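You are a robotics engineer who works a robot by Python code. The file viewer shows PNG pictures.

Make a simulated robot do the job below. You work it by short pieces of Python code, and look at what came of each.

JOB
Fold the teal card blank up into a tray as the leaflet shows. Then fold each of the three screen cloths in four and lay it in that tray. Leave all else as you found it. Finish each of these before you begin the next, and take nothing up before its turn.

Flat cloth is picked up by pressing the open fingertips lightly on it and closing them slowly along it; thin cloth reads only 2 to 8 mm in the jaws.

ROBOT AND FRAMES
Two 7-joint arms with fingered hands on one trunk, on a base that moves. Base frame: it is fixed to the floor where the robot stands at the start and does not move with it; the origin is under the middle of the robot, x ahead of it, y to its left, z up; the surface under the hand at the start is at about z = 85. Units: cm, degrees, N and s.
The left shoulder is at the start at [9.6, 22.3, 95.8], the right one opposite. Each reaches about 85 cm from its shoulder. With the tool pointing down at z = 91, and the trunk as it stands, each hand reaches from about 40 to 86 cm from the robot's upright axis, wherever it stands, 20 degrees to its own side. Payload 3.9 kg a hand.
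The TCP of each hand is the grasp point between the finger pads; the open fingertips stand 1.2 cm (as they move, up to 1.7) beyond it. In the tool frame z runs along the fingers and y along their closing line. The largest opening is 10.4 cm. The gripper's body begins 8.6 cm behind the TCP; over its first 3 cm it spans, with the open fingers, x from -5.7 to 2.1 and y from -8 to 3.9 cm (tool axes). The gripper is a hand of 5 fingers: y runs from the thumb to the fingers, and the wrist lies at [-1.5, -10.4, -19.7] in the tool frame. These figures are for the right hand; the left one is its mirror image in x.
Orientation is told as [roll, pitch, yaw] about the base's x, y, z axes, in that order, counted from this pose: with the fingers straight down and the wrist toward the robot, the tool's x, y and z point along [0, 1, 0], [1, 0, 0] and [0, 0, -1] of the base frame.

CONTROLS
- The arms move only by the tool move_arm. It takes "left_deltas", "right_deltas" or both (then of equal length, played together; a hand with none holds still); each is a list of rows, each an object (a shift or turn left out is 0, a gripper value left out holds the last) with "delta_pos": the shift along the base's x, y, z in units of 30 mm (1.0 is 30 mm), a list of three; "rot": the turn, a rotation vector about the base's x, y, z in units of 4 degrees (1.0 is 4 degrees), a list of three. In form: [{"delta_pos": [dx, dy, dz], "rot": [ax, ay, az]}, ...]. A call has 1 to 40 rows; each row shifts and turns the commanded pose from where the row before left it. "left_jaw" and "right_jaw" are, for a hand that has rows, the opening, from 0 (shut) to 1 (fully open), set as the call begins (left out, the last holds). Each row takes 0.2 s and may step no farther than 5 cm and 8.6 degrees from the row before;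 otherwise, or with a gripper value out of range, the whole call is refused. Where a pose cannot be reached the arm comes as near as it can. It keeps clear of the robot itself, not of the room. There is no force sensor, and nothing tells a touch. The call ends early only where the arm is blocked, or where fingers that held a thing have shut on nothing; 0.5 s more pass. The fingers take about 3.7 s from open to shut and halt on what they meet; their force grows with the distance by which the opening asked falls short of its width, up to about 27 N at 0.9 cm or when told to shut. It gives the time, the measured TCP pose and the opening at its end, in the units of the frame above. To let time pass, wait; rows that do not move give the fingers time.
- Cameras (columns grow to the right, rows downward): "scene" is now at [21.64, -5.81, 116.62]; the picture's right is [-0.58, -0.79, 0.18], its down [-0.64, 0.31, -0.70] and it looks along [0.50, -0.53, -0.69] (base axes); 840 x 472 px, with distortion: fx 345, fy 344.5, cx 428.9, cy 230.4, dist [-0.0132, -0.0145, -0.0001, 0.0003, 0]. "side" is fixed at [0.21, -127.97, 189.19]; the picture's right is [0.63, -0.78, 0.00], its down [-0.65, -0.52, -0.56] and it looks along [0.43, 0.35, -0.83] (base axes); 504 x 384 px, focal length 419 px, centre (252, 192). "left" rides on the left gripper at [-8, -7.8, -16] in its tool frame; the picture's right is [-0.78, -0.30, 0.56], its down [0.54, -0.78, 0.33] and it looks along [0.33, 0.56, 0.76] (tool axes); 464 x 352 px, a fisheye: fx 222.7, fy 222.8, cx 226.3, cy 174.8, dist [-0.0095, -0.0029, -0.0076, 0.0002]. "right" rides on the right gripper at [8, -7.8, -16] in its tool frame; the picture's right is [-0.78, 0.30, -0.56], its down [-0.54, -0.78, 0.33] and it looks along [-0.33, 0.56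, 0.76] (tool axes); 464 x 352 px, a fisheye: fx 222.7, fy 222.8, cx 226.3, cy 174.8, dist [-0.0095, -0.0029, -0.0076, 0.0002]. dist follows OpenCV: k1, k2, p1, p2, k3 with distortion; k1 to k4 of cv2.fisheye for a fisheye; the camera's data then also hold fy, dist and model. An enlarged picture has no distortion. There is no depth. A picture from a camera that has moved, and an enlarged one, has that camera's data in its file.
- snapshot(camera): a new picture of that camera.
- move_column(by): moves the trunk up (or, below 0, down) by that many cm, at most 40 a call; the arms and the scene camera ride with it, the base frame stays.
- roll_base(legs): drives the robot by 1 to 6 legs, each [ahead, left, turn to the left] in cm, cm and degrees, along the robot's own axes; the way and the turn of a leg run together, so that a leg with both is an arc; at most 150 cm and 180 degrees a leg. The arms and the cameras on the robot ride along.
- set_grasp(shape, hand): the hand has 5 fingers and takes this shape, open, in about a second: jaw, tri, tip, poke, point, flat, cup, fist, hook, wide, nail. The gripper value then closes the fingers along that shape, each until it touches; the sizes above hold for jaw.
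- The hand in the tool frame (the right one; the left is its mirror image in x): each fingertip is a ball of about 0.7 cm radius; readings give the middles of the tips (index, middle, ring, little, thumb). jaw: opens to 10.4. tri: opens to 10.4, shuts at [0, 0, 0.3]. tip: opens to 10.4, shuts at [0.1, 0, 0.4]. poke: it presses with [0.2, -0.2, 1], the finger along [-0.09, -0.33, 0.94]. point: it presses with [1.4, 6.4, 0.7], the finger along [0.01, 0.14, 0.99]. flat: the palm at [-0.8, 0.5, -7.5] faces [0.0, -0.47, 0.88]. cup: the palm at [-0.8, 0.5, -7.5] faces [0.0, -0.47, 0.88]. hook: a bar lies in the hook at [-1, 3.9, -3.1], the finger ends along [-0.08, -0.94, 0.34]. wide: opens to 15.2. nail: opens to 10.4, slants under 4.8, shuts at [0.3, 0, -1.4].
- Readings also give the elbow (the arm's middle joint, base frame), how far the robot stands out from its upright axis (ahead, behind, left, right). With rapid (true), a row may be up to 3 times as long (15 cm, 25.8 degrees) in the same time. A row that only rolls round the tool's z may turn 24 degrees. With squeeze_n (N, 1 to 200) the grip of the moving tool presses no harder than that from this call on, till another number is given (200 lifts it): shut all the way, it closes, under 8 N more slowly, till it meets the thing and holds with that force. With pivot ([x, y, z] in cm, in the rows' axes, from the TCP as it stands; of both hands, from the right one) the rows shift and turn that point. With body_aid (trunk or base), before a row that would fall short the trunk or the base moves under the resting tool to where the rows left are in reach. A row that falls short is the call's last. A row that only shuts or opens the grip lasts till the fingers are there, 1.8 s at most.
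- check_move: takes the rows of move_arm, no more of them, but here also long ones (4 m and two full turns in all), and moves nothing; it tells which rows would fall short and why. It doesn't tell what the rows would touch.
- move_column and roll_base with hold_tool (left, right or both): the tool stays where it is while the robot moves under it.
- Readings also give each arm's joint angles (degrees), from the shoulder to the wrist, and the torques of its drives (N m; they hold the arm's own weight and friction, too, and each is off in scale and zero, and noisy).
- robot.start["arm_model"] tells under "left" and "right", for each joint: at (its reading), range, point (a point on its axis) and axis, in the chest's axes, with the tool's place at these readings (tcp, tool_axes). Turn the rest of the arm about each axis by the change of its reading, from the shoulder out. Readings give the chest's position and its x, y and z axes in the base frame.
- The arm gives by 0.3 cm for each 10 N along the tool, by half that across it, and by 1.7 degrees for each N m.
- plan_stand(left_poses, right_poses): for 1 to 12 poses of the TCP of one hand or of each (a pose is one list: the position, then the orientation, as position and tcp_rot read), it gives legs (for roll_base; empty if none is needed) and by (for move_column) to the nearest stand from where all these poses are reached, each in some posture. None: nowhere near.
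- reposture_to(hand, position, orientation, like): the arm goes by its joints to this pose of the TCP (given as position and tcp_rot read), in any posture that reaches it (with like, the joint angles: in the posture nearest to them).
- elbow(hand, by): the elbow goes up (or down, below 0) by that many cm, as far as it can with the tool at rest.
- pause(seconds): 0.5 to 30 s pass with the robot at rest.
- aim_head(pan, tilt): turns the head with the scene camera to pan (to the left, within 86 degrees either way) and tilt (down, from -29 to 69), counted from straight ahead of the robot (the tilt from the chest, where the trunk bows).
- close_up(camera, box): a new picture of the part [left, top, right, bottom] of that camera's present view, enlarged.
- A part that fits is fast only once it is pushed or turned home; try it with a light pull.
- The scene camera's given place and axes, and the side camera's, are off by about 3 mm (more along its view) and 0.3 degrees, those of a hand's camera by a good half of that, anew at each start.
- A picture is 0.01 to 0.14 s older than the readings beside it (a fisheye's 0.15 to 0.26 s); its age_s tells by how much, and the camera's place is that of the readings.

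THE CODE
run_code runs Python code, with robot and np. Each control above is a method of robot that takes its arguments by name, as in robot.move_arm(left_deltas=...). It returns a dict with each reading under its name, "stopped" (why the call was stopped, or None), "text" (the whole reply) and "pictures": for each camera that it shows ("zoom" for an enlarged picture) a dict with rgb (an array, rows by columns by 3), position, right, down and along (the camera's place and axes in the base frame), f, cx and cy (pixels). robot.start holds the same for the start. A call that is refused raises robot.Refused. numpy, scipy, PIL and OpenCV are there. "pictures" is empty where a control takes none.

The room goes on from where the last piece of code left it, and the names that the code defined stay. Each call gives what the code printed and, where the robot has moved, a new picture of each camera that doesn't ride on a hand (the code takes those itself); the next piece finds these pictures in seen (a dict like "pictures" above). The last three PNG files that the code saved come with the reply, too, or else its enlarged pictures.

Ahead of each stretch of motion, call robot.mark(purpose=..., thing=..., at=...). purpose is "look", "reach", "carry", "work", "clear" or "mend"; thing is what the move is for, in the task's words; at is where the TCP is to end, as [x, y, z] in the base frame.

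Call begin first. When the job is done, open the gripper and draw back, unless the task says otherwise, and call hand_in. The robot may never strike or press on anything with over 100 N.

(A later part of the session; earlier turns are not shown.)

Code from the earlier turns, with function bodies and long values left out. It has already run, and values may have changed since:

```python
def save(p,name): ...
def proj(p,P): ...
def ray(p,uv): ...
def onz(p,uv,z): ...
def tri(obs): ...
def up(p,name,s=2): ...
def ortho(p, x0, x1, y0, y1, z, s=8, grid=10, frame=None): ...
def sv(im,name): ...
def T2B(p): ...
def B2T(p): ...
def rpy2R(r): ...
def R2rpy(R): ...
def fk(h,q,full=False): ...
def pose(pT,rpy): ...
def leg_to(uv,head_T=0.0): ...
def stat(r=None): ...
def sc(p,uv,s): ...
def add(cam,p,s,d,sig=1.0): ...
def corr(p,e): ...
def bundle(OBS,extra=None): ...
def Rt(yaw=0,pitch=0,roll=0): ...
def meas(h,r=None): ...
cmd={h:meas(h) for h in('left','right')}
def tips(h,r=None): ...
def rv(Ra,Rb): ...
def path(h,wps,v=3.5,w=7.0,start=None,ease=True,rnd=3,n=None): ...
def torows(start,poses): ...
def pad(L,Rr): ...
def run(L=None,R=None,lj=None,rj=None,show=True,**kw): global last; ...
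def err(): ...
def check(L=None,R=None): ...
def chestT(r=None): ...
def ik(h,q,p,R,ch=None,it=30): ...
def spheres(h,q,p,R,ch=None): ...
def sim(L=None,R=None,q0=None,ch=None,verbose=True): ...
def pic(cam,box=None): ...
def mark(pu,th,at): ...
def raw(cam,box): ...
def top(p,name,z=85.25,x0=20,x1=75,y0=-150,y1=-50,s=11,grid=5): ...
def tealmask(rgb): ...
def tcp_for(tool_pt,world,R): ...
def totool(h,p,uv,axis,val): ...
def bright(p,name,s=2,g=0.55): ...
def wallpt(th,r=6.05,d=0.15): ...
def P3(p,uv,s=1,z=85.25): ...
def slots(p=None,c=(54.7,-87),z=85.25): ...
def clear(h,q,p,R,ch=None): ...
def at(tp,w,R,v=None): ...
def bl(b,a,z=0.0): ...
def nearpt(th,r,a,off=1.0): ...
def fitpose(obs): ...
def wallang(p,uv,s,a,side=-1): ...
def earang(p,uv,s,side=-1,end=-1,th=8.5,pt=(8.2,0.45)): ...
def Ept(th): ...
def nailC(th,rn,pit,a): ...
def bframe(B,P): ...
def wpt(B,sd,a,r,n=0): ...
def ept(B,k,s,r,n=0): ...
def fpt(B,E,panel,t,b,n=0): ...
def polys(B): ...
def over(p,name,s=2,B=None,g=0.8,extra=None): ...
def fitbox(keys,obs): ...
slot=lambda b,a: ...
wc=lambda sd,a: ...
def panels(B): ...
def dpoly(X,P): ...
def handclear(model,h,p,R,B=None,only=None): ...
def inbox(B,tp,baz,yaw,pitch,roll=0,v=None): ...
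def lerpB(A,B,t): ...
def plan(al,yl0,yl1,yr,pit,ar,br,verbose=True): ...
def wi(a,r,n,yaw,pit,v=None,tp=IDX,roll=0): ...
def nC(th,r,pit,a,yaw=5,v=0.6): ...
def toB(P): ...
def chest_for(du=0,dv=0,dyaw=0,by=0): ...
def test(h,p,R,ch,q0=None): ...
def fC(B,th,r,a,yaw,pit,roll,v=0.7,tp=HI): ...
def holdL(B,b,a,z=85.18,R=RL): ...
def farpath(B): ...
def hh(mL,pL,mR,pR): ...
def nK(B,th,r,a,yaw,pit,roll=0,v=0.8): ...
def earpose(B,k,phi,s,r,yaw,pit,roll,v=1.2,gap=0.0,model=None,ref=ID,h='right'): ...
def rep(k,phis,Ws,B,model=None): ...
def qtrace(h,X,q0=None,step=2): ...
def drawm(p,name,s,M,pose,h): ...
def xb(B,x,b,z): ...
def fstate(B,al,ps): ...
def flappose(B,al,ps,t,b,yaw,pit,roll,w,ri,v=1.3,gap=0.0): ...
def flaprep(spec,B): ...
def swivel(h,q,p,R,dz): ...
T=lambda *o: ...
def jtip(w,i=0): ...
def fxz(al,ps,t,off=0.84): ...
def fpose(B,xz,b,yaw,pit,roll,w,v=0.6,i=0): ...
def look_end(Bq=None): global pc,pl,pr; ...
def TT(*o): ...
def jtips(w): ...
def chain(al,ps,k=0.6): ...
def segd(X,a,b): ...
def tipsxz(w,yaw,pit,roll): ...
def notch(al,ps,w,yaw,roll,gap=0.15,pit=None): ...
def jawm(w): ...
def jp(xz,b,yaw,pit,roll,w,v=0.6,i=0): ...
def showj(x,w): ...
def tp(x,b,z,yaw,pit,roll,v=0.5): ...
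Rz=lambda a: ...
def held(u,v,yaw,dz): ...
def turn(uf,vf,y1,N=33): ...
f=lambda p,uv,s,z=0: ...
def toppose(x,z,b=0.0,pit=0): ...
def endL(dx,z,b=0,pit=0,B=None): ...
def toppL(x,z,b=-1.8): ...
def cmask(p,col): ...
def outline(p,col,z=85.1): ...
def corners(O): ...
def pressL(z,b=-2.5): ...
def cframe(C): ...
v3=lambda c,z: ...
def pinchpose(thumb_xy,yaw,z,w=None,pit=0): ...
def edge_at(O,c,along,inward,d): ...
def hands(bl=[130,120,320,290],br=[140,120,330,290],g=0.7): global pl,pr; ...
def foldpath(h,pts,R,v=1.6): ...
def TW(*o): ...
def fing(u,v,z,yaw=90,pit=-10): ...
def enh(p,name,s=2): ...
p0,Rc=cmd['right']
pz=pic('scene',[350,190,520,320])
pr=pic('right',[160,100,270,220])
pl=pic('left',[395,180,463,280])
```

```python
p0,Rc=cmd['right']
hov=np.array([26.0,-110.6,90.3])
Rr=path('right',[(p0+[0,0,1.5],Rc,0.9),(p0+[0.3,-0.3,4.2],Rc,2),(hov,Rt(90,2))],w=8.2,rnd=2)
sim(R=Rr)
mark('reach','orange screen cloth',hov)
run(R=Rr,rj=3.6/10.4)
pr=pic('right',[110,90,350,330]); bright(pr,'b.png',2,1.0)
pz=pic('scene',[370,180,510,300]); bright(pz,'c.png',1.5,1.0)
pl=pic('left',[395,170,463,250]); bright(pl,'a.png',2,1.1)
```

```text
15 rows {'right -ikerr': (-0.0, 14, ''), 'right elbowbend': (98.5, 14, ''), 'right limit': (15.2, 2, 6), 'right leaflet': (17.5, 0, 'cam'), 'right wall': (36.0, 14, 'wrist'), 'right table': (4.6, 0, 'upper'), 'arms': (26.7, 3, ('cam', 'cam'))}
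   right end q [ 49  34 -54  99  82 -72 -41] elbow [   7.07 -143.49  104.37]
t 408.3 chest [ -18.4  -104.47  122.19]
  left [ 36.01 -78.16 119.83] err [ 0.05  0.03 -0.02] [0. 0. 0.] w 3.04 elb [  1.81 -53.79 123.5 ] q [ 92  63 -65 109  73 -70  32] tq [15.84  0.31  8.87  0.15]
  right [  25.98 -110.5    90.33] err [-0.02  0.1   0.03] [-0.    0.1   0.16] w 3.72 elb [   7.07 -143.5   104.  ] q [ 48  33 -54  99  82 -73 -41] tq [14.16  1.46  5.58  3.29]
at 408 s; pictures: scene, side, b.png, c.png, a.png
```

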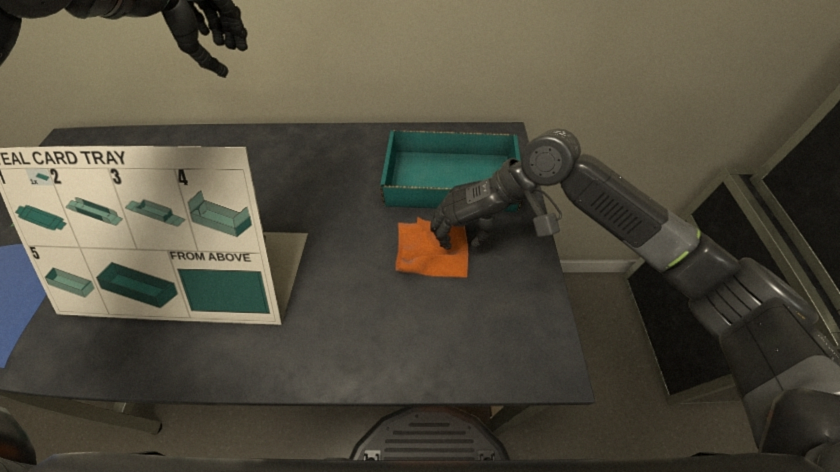

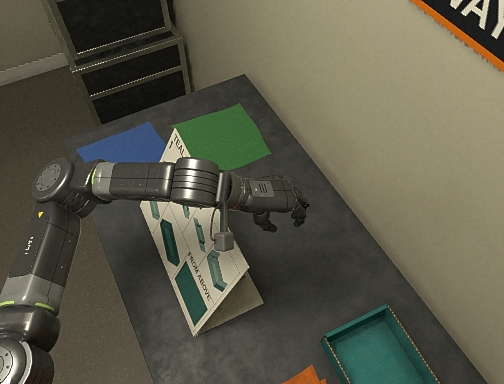

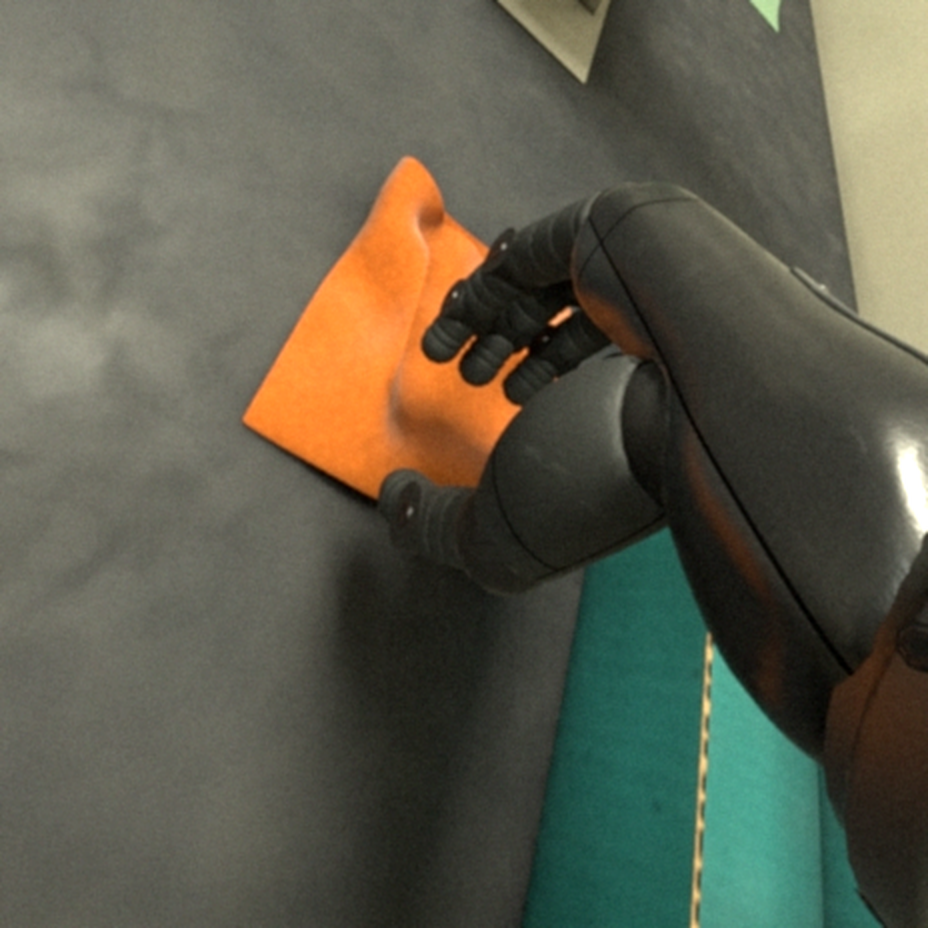

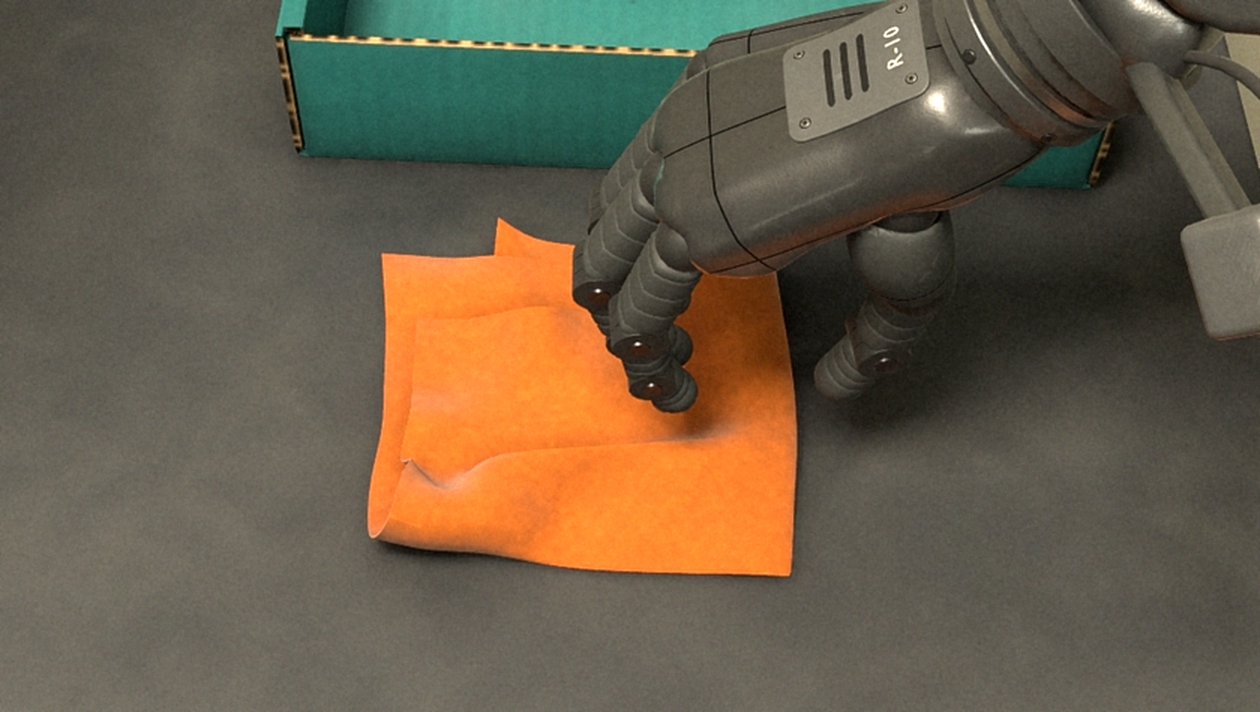

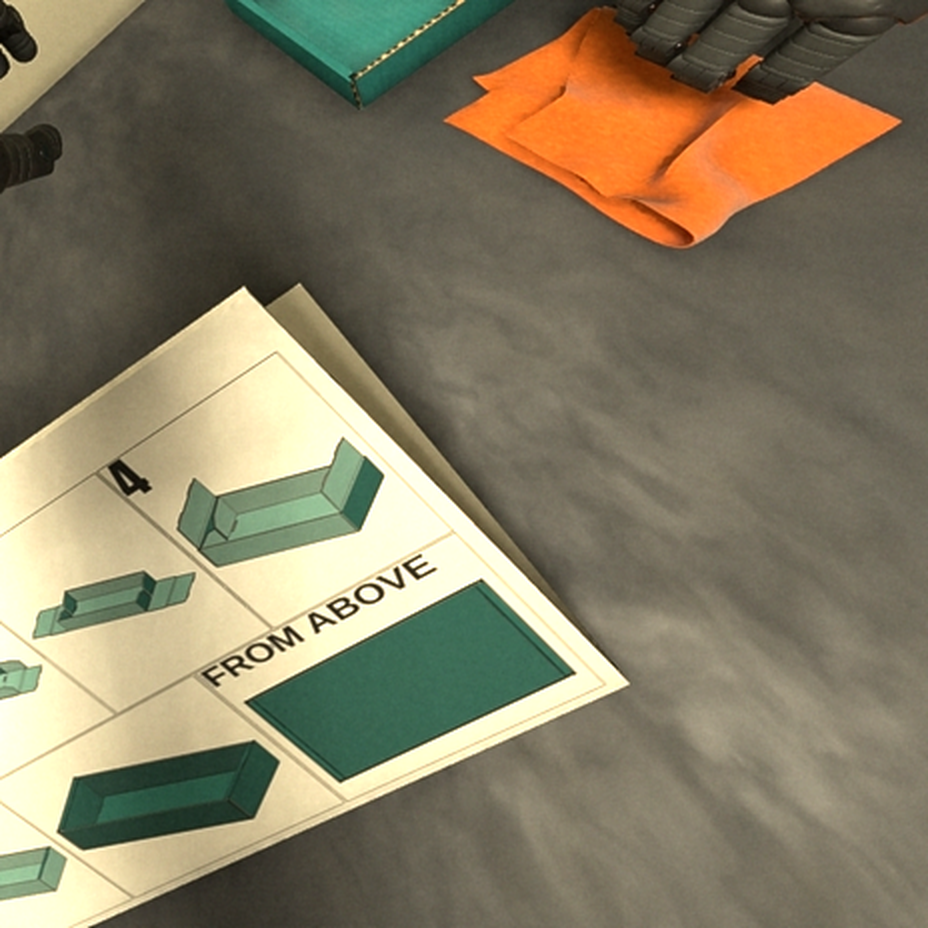

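```python
for nm,uv in (('L3',(383,254)),('top',(415,318)),('bot',(499,219)),('NL',(372,537)),('NR',(790,575)),('near102',(490,555)),('R',(795,420)),('topfar',(545,306))):
    print(nm,P3(pz,uv,1.5,85.25))
print('crest',TW((pz,(407,461),1.5),(pl,(636,198),2)),TW((pz,(495,455),1.5),(pl,(680,160),2)))
def tippose(thumb,yaw,pit,w):
    R=Rt(yaw,pit); return (np.array(thumb,float)-R@jtips(w)[4],R)
A=tippose((24.0,-102.2,85.56),-4,2.0,3.8); B=tippose((24.0,-102.2,85.56),-4,1.5,7.0)
print(A[0],jtips(3.8)@A[1].T+A[0]); print(B[0],jtips(7.0)@B[1].T+B[0])
Rr=path('right',[(A[0]+[0,-0.5,4.0],A[1]),(A[0]+[0,0,1.0],A[1],1.6),(A[0],A[1],0.5)],w=8.2,rnd=2)
sim(R=Rr)
```

```text
L3 [ 34.27 -98.09  85.25]
top [ 31.51 -99.33  85.25]
bot [  35.82 -102.14   85.25]
NL [ 22.96 -98.31  85.25]
NR [  21.58 -111.58   85.25]
near102 [  22.31 -102.09   85.25]
R [  27.35 -112.12   85.25]
topfar [  32.01 -103.8    85.25]
crest (array([ 24.81, -99.51,  86.96]), array([0.07, 0.07])) (array([  24.86, -102.5 ,   87.59]), array([0.32, 0.32]))
[  26.66 -102.42   85.97] [[  29.33 -102.     85.69]
 [  29.21 -103.68   85.69]
 [  29.1  -105.38   86.07]
 [  28.94 -106.72   87.39]
 [  24.   -102.2    85.56]]
[  28.26 -102.53   85.99] [[  32.52 -102.22   85.72]
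 [  32.4  -103.9    85.72]
 [  32.29 -105.61   86.1 ]
 [  32.14 -106.94   87.43]
 [  24.   -102.2    85.56]]
17 rows {'right -ikerr': (-0.0, 16, ''), 'right elbowbend': (100.4, 0, ''), 'right limit': (13.1, 12, 6), 'right leaflet': (11.4, 16, 'cam'), 'right wall': (36.7, 0, 'wrist'), 'right table': (5.2, 16, 'upper'), 'arms': (24.5, 11, ('cam', 'cam'))}
   right end q [ 35   8 -61 105  -1 -97  64] elbow [   4.55 -129.75   95.74]
at 408 s; pictures: none, as the robot has not moved
```

```python
A=tippose((23.1,-102.2,85.56),-4,2.0,4.4); B=tippose((23.1,-102.2,85.56),-4,1.5,7.6)
Rr=path('right',[(A[0]+[0,-0.5,4.0],A[1]),(A[0]+[0,0,1.0],A[1],1.6),(A[0],A[1],0.5)],w=8.2,rnd=2)
mark('mend','orange screen cloth',B[0])
run(R=Rr,rj=4.4/10.4)
print(tips('right'))
pr=pic('right',[130,110,290,280]); bright(pr,'b.png',2,1.0)
pl=pic('left',[395,170,463,250]); bright(pl,'a.png',2,1.1)
```

```text
t 412.2 chest [ -18.52 -104.39  122.23]
  left [ 35.9  -78.15 119.87] err [-0.06  0.04  0.02] [-0.03 -0.1  -0.  ] w 3.04 elb [  1.85 -53.88 123.5 ] q [ 92  63 -65 109  72 -70  32] tq [15.19  0.79  8.99  0.68]
  right [  26.02 -102.3    86.25] err [-0.04  0.13  0.27] [ 0.01  0.1  -0.04] w 4.42 elb [   4.28 -129.79   95.5 ] q [ 34   8 -61 106  -2 -98  64] tq [ 9.54 -2.03  2.45  3.25]
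[[  28.94 -101.95   85.87]
 [  28.87 -103.6    86.08]
 [  28.7  -105.26   86.35]
 [  28.89 -106.65   87.6 ]
 [  23.04 -102.07   85.93]]
at 412 s; pictures: scene, side, b.png, a.png
```

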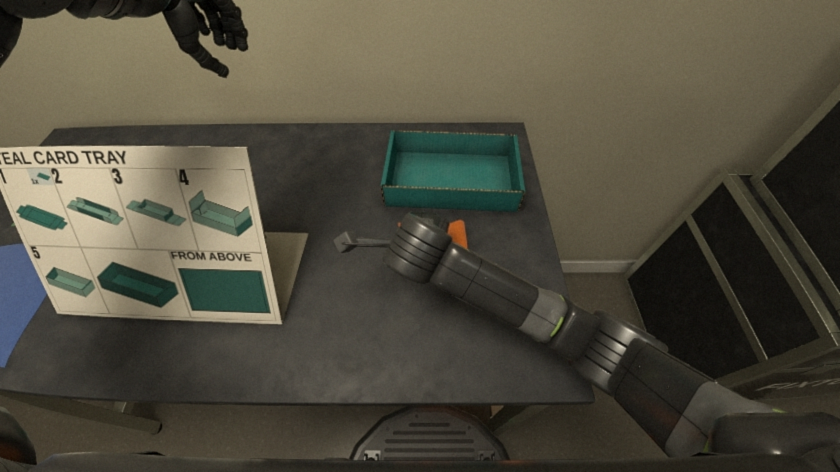

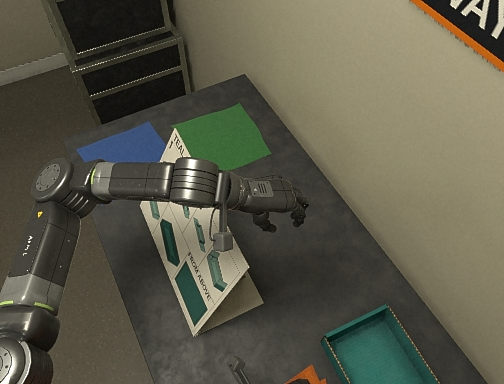

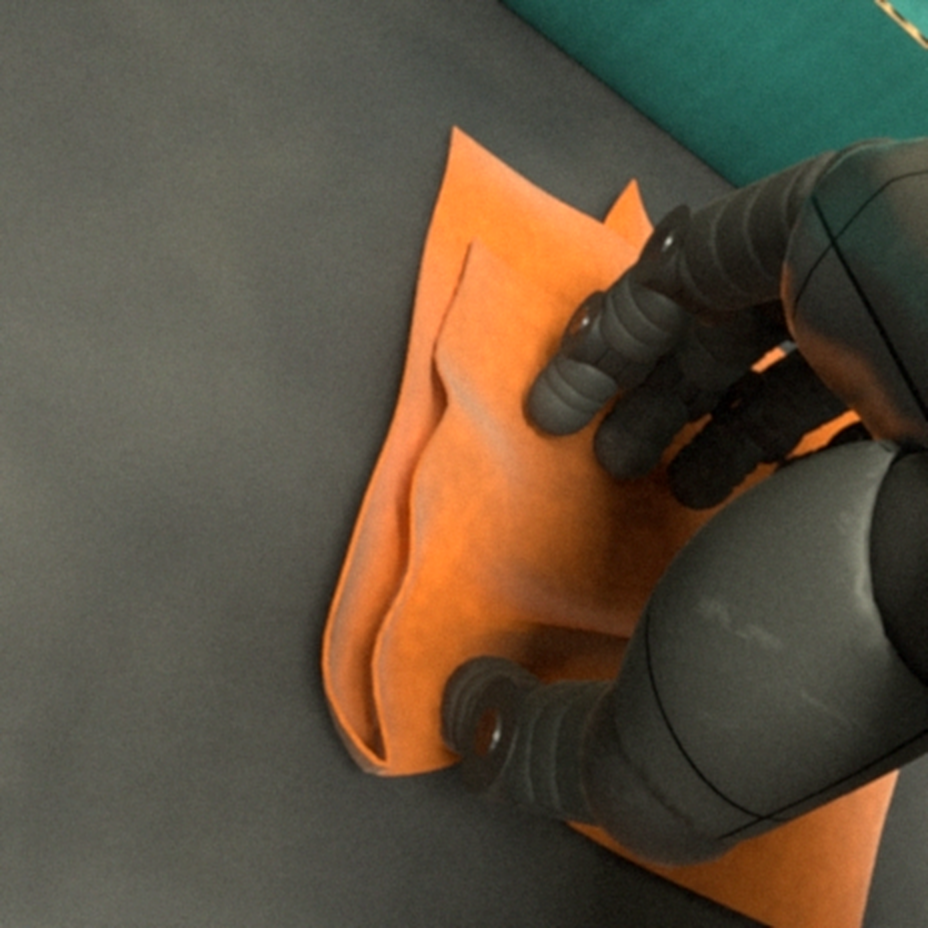

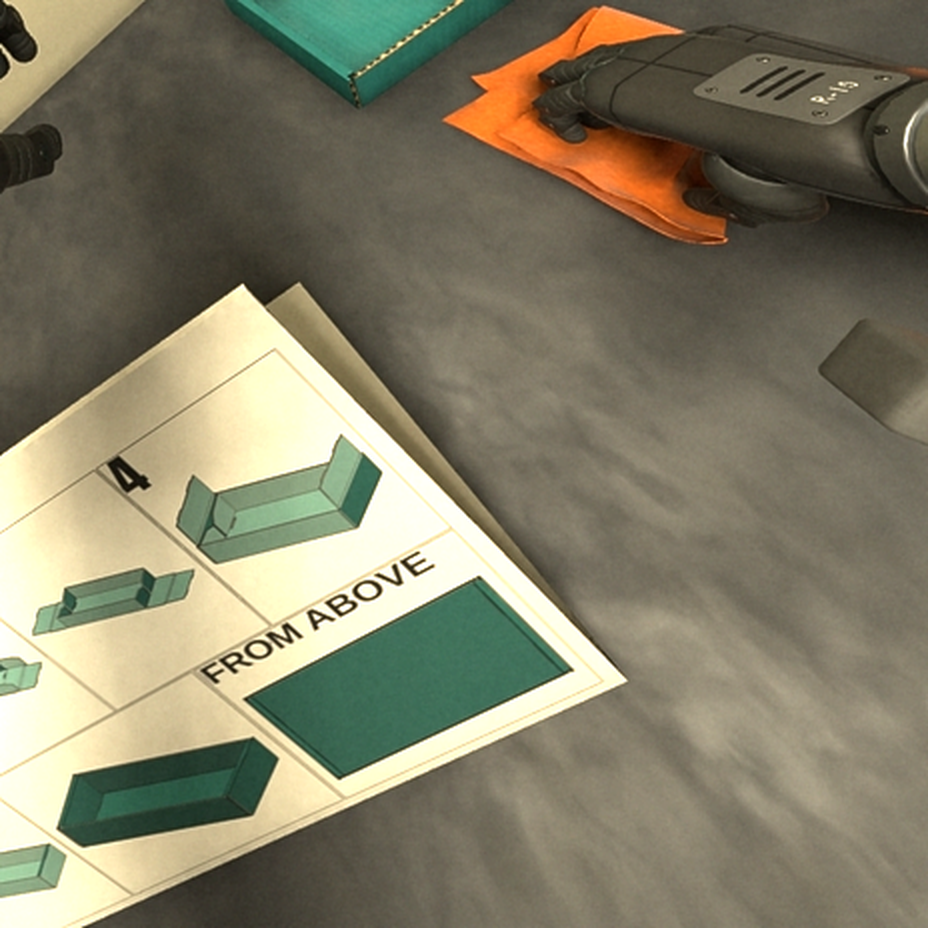

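```python
B=tippose((23.1,-102.2,85.58),-4,1.7,6.6)
Rr=path('right',[B],v=0.28,rnd=1)+[B]
run(R=Rr,rj=6.6/10.4)
print(tips('right'))
pr=pic('right',[130,100,290,280]); bright(pr,'b.png',2,1.0)
pl=pic('left',[395,170,463,250]); bright(pl,'a.png',2,1.1)
```

```text
t 413.9 chest [ -18.54 -104.37  122.23]
  left [ 35.89 -78.15 119.88] err [-0.07  0.04  0.03] [-0.03 -0.1  -0.  ] w 3.04 elb [  1.85 -53.88 123.5 ] q [ 92  63 -65 109  72 -70  32] tq [15.72  0.18  9.49  0.5 ]
  right [  27.   -102.35   86.28] err [-0.16  0.16  0.26] [ 0.03  0.4  -0.14] w 5.36 elb [   4.7  -129.51   95.8 ] q [ 35   8 -60 104  -1 -98  63] tq [ 9.82 -1.54  2.43  2.97]
[[  30.2  -101.96   85.98]
 [  30.47 -103.64   86.03]
 [  29.91 -105.3    86.3 ]
 [  29.98 -106.81   87.57]
 [  23.63 -102.04   85.99]]
at 414 s; pictures: scene, side, b.png, a.png
```

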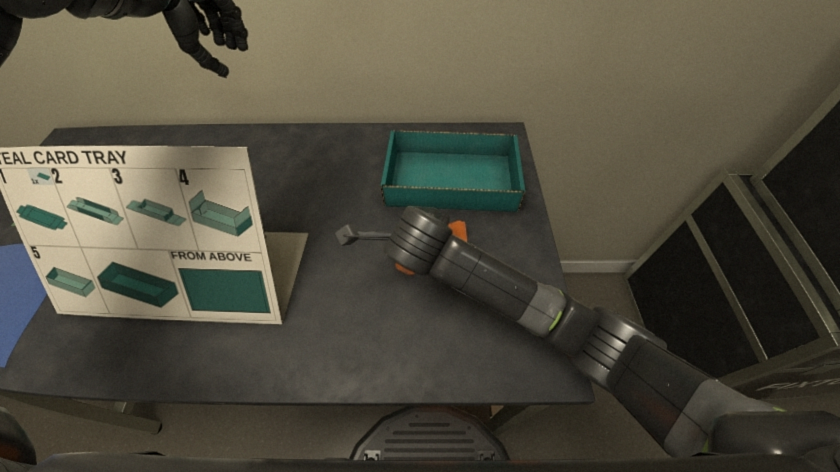

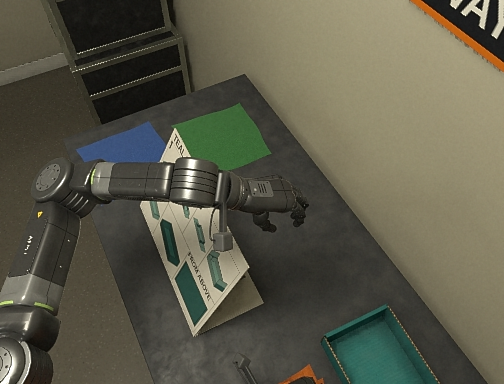

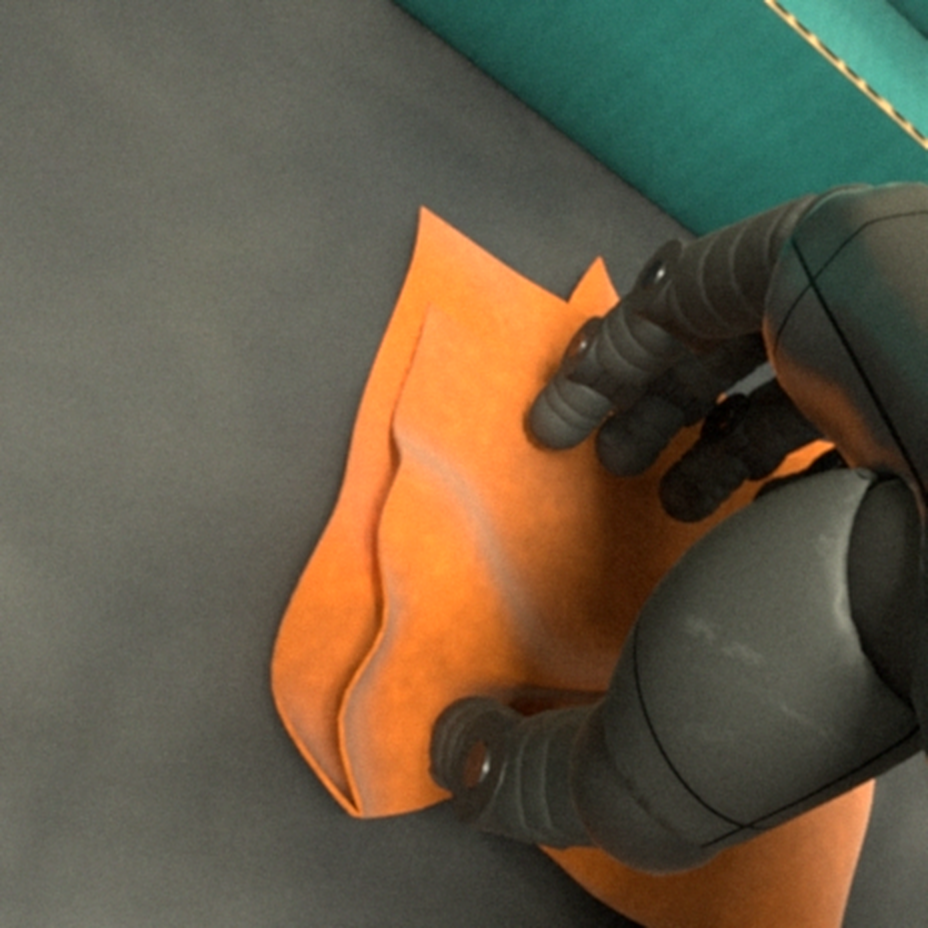

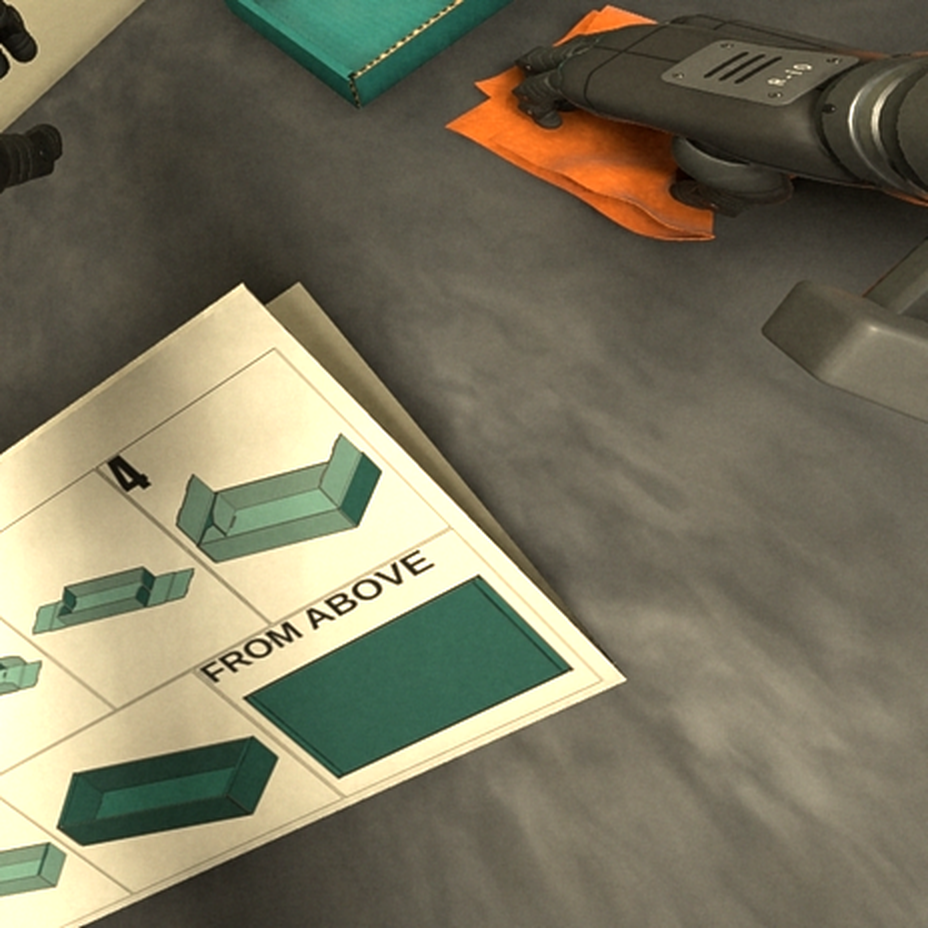

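```python
p0,Rc=cmd['right']
hov=np.array([25.8,-110.6,89.3])
Rr=path('right',[(p0+[0,0,1.6],Rc,0.9),(p0+[0,-0.6,3.6],Rc,2),(hov,Rt(90,2))],w=8.2,rnd=2)
mark('reach','orange screen cloth',hov)
run(R=Rr[:3],rj=5.3/10.4,show=False)
run(R=Rr[3:],rj=3.4/10.4)
pr=pic('right',[110,90,350,330]); bright(pr,'b.png',2,1.0)
pz=pic('scene',[370,180,510,300]); bright(pz,'c.png',1.5,1.0)
pl=pic('left',[395,170,463,250]); bright(pl,'a.png',2,1.1)
```

```text
t 418.0 chest [ -18.42 -104.47  122.2 ]
  left [ 36.01 -78.17 119.84] err [ 0.05  0.02 -0.01] [0. 0. 0.] w 3.04 elb [  1.81 -53.79 123.5 ] q [ 92  63 -65 109  72 -70  32] tq [15.55 -0.15  9.22  0.79]
  right [  25.84 -110.58   89.31] err [0.04 0.02 0.01] [ 0.1  -0.1   0.26] w 3.33 elb [   6.95 -143.98  104.3 ] q [ 49  34 -56  98  82 -70 -42] tq [14.06  1.43  5.66  3.18]
at 418 s; pictures: scene, side, b.png, c.png, a.png
```

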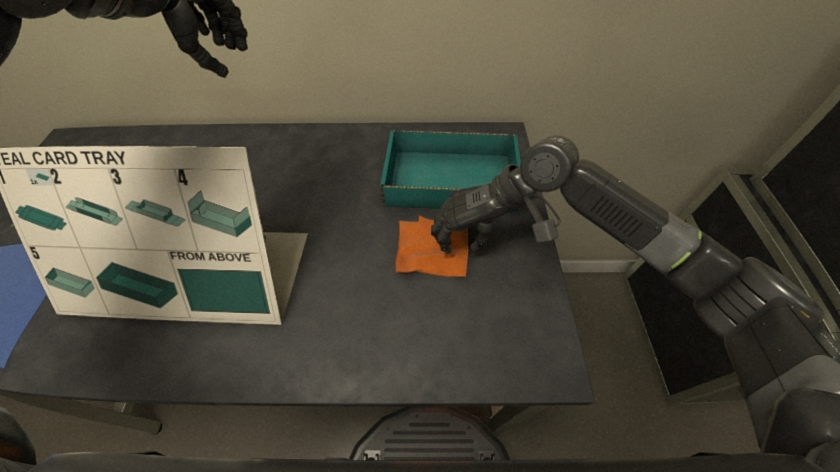

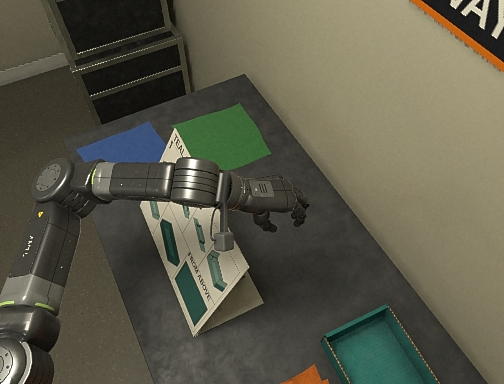

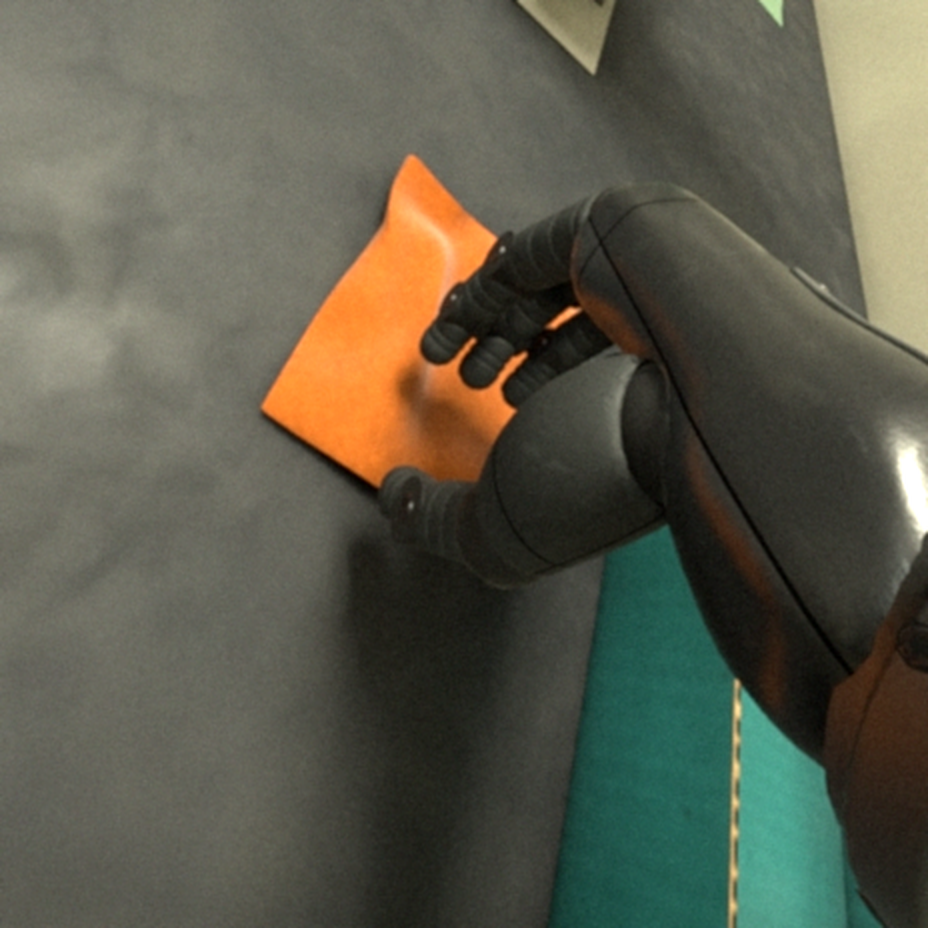

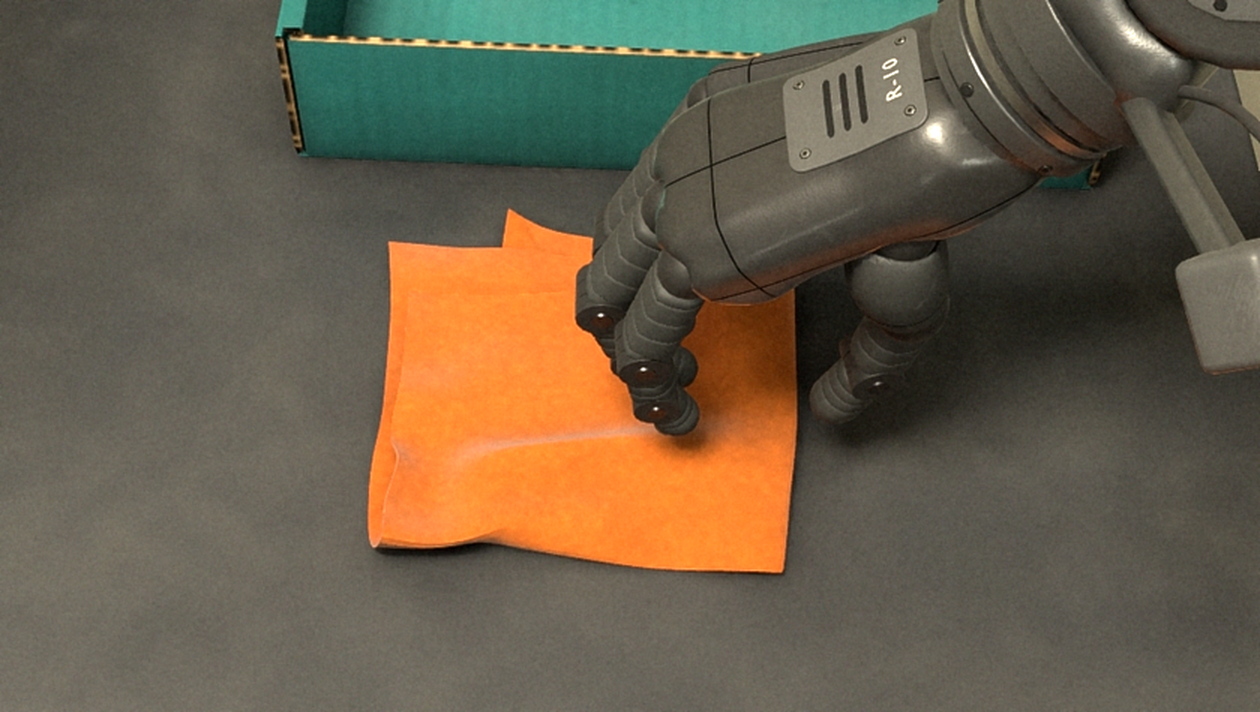

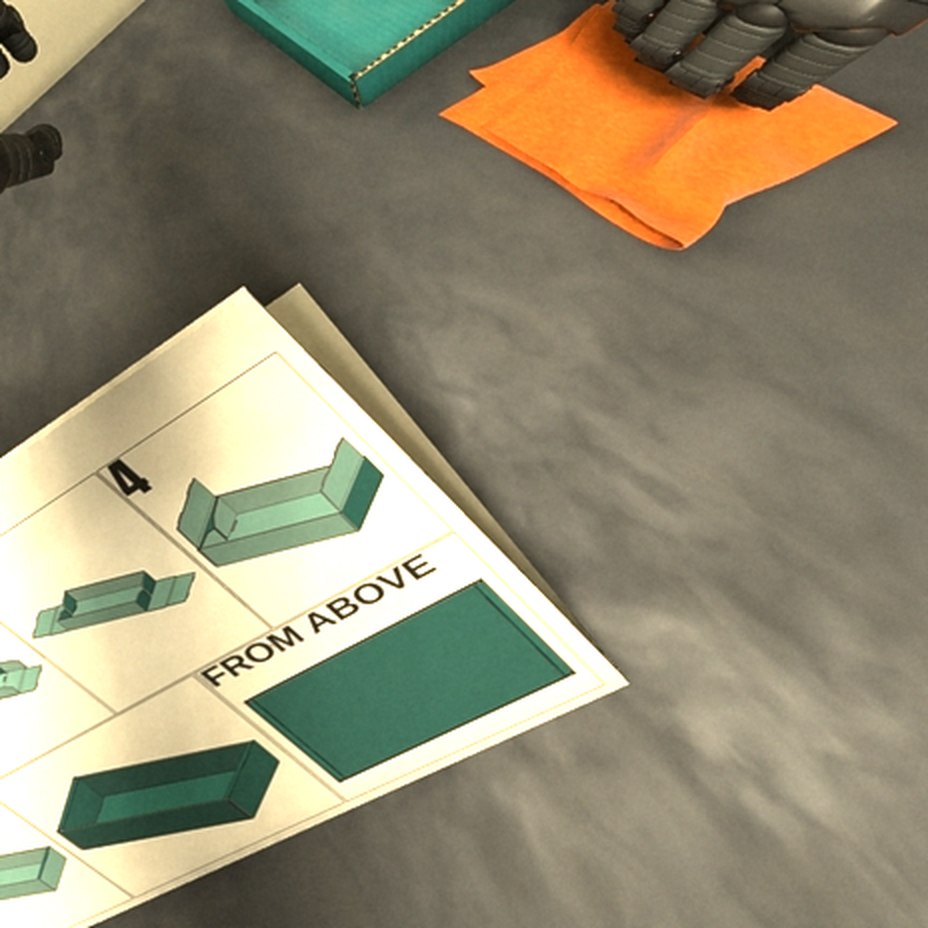

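```python
O=outline(pz,'o',85.5); m=(O[:,1]<-110.5)&(O[:,0]>22)&(O[:,0]<31); print(np.round(O[m][::12],2))
for nm,uv in (('L3',(389,241)),('top',(408,293)),('bot',(510,209)),('NL',(372,545)),('NR',(783,572))): print(nm,P3(pz,uv,1.5,85.25))
ve=np.median(O[m&(np.abs(O[:,0]-26.3)<0.4)][:,1]); print(ve)
A=tippose((26.3,ve-0.25,85.6),91,3.5,2.9); print(A[0],jtips(2.9)@A[1].T+A[0])
Rr=path('right',[(A[0]+[0,0,1.0],A[1],1.2),(A[0],A[1],0.5)],rnd=2)
mark('reach','orange screen cloth',A[0])
run(R=Rr,rj=2.9/10.4)
print(tips('right'))
pr=pic('right',[130,110,290,280]); bright(pr,'b.png',2,1.0)
pz=pic('scene',[370,180,510,300]); bright(pz,'c.png',1.5,1.0)
```

```text
[[  22.09 -111.48]
 [  23.39 -111.66]
 [  24.72 -111.79]
 [  26.08 -112.03]
 [  27.48 -112.17]
 [  28.91 -112.22]
 [  30.37 -112.27]]
L3 [ 34.85 -98.27  85.25]
top [ 32.58 -99.04  85.25]
bot [  36.28 -102.53   85.25]
NL [ 22.68 -98.33  85.25]
NR [  21.68 -111.37   85.25]
-112.046526998181
[  26.29 -110.09   86.06] [[  25.65 -107.91   85.81]
 [  27.33 -107.88   85.81]
 [  29.04 -107.86   86.19]
 [  30.38 -107.93   87.52]
 [  26.3  -112.3    85.6 ]]
t 419.3 chest [ -18.47 -104.47  122.2 ]
  left [ 35.94 -78.18 119.87] err [-0.02  0.01  0.02] [-0.03 -0.1  -0.  ] w 3.04 elb [  1.81 -53.79 123.5 ] q [ 92  63 -65 109  73 -70  32] tq [15.53  0.31  9.33  0.35]
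  right [  26.32 -110.07   86.25] err [0.02 0.02 0.19] [-0.2  -0.1  -0.35] w 3.09 elb [   6.68 -143.34  103.4 ] q [ 47  33 -58  94  83 -66 -46] tq [11.18  1.51  3.68  2.53]
[[  25.68 -107.83   85.97]
 [  27.37 -107.85   85.97]
 [  28.95 -107.82   86.44]
 [  30.52 -107.67   87.58]
 [  26.33 -112.21   85.83]]
at 419 s; pictures: scene, side, b.png, c.png
```

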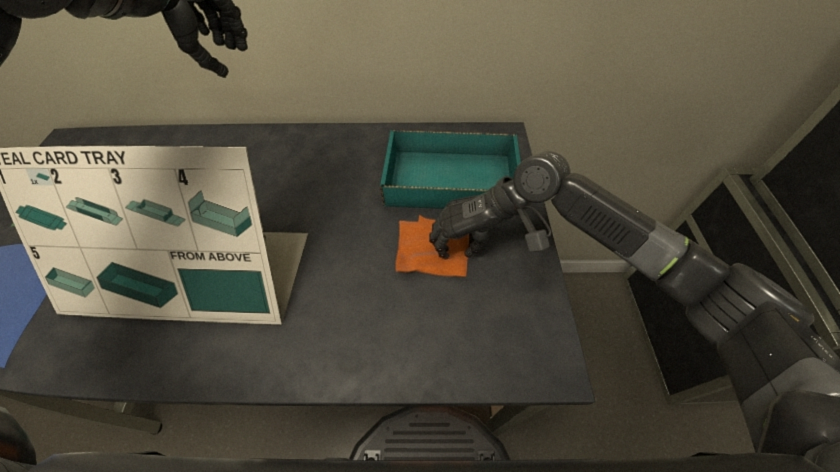

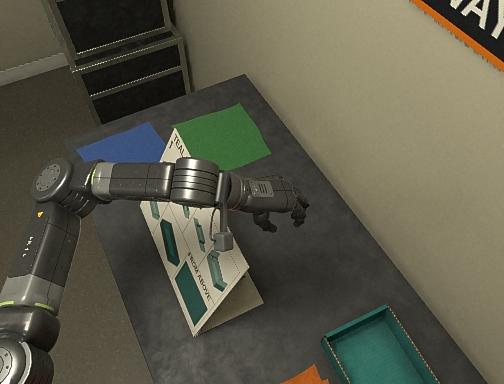

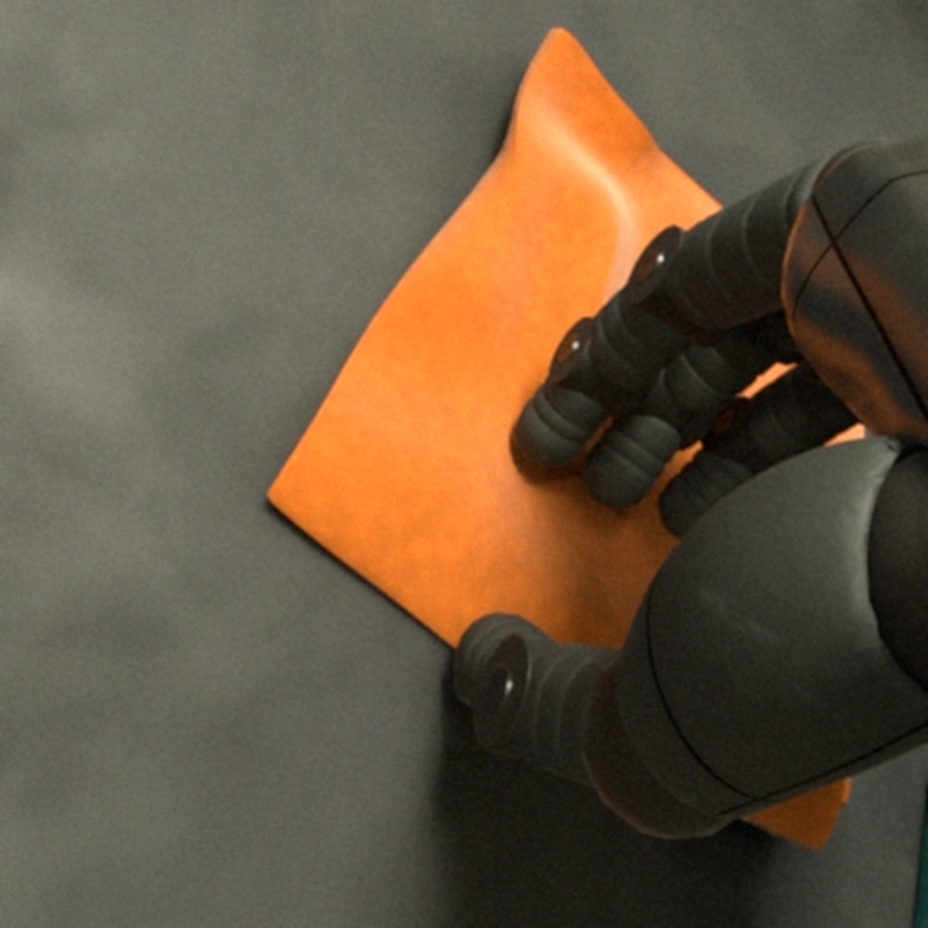

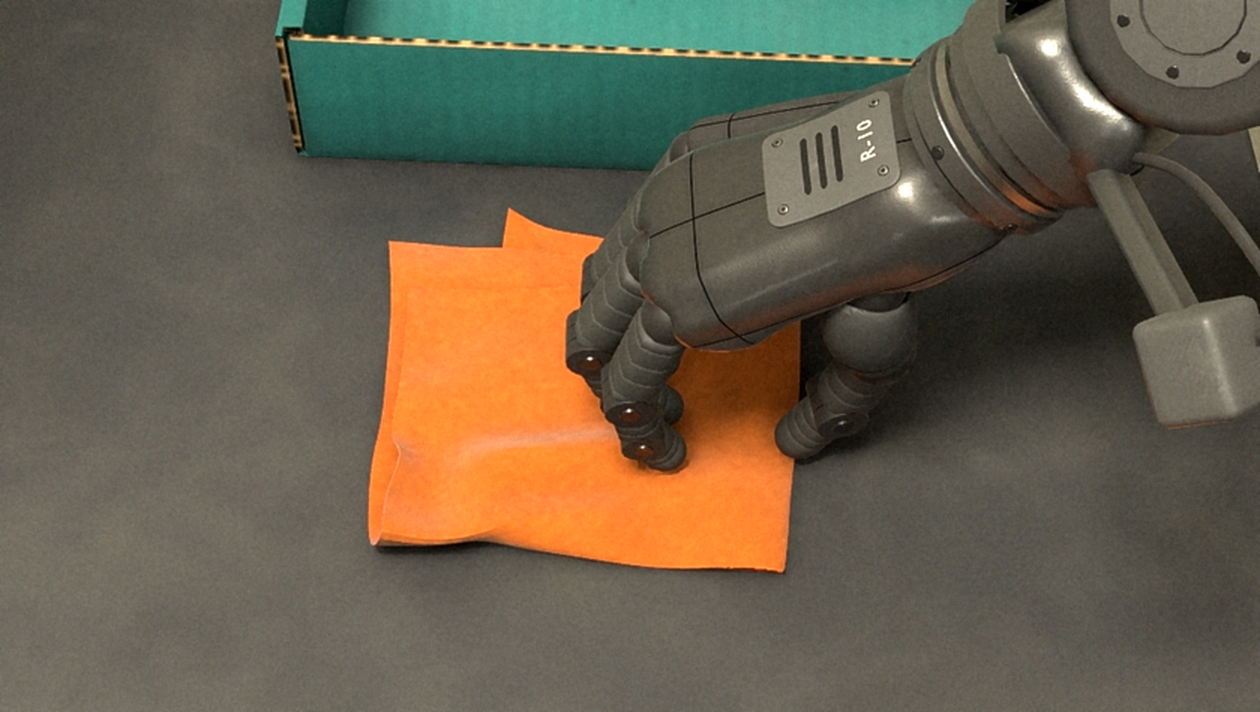

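```python
p0,Rc=cmd['right']
run(R=path('right',[(p0+[0,0,0.05],Rc)],n=8,rnd=1),rj=0,squeeze_n=7)
print(tips('right'))
pr=pic('right',[130,110,290,280]); bright(pr,'b.png',2,1.0)
pz=pic('scene',[370,180,510,300]); bright(pz,'c.png',1.5,1.0)
pl=pic('left',[395,170,463,250]); bright(pl,'a.png',2,1.1)
```

```text
t 422.7 chest [ -18.49 -104.49  122.19]
  left [ 35.92 -78.19 119.88] err [-0.04  0.    0.03] [ 0.07 -0.12  0.03] w 3.04 elb [  1.81 -53.79 123.5 ] q [ 92  63 -65 109  73 -70  32] tq [15.45  0.29  9.32  0.76]
  right [  26.35 -110.04   86.4 ] err [0.06 0.05 0.29] [ 0.3  -0.19  0.15] w 0.0 elb [   6.68 -143.34  103.4 ] q [ 47  33 -58  94  84 -66 -47] tq [10.96  1.8   3.26  2.46]
[[  25.66 -109.82   86.  ]
 [  27.47 -109.76   85.85]
 [  29.12 -109.94   86.3 ]
 [  30.6  -109.76   87.6 ]
 [  26.54 -111.16   85.98]]
at 423 s; pictures: scene, side, b.png, c.png, a.png
```

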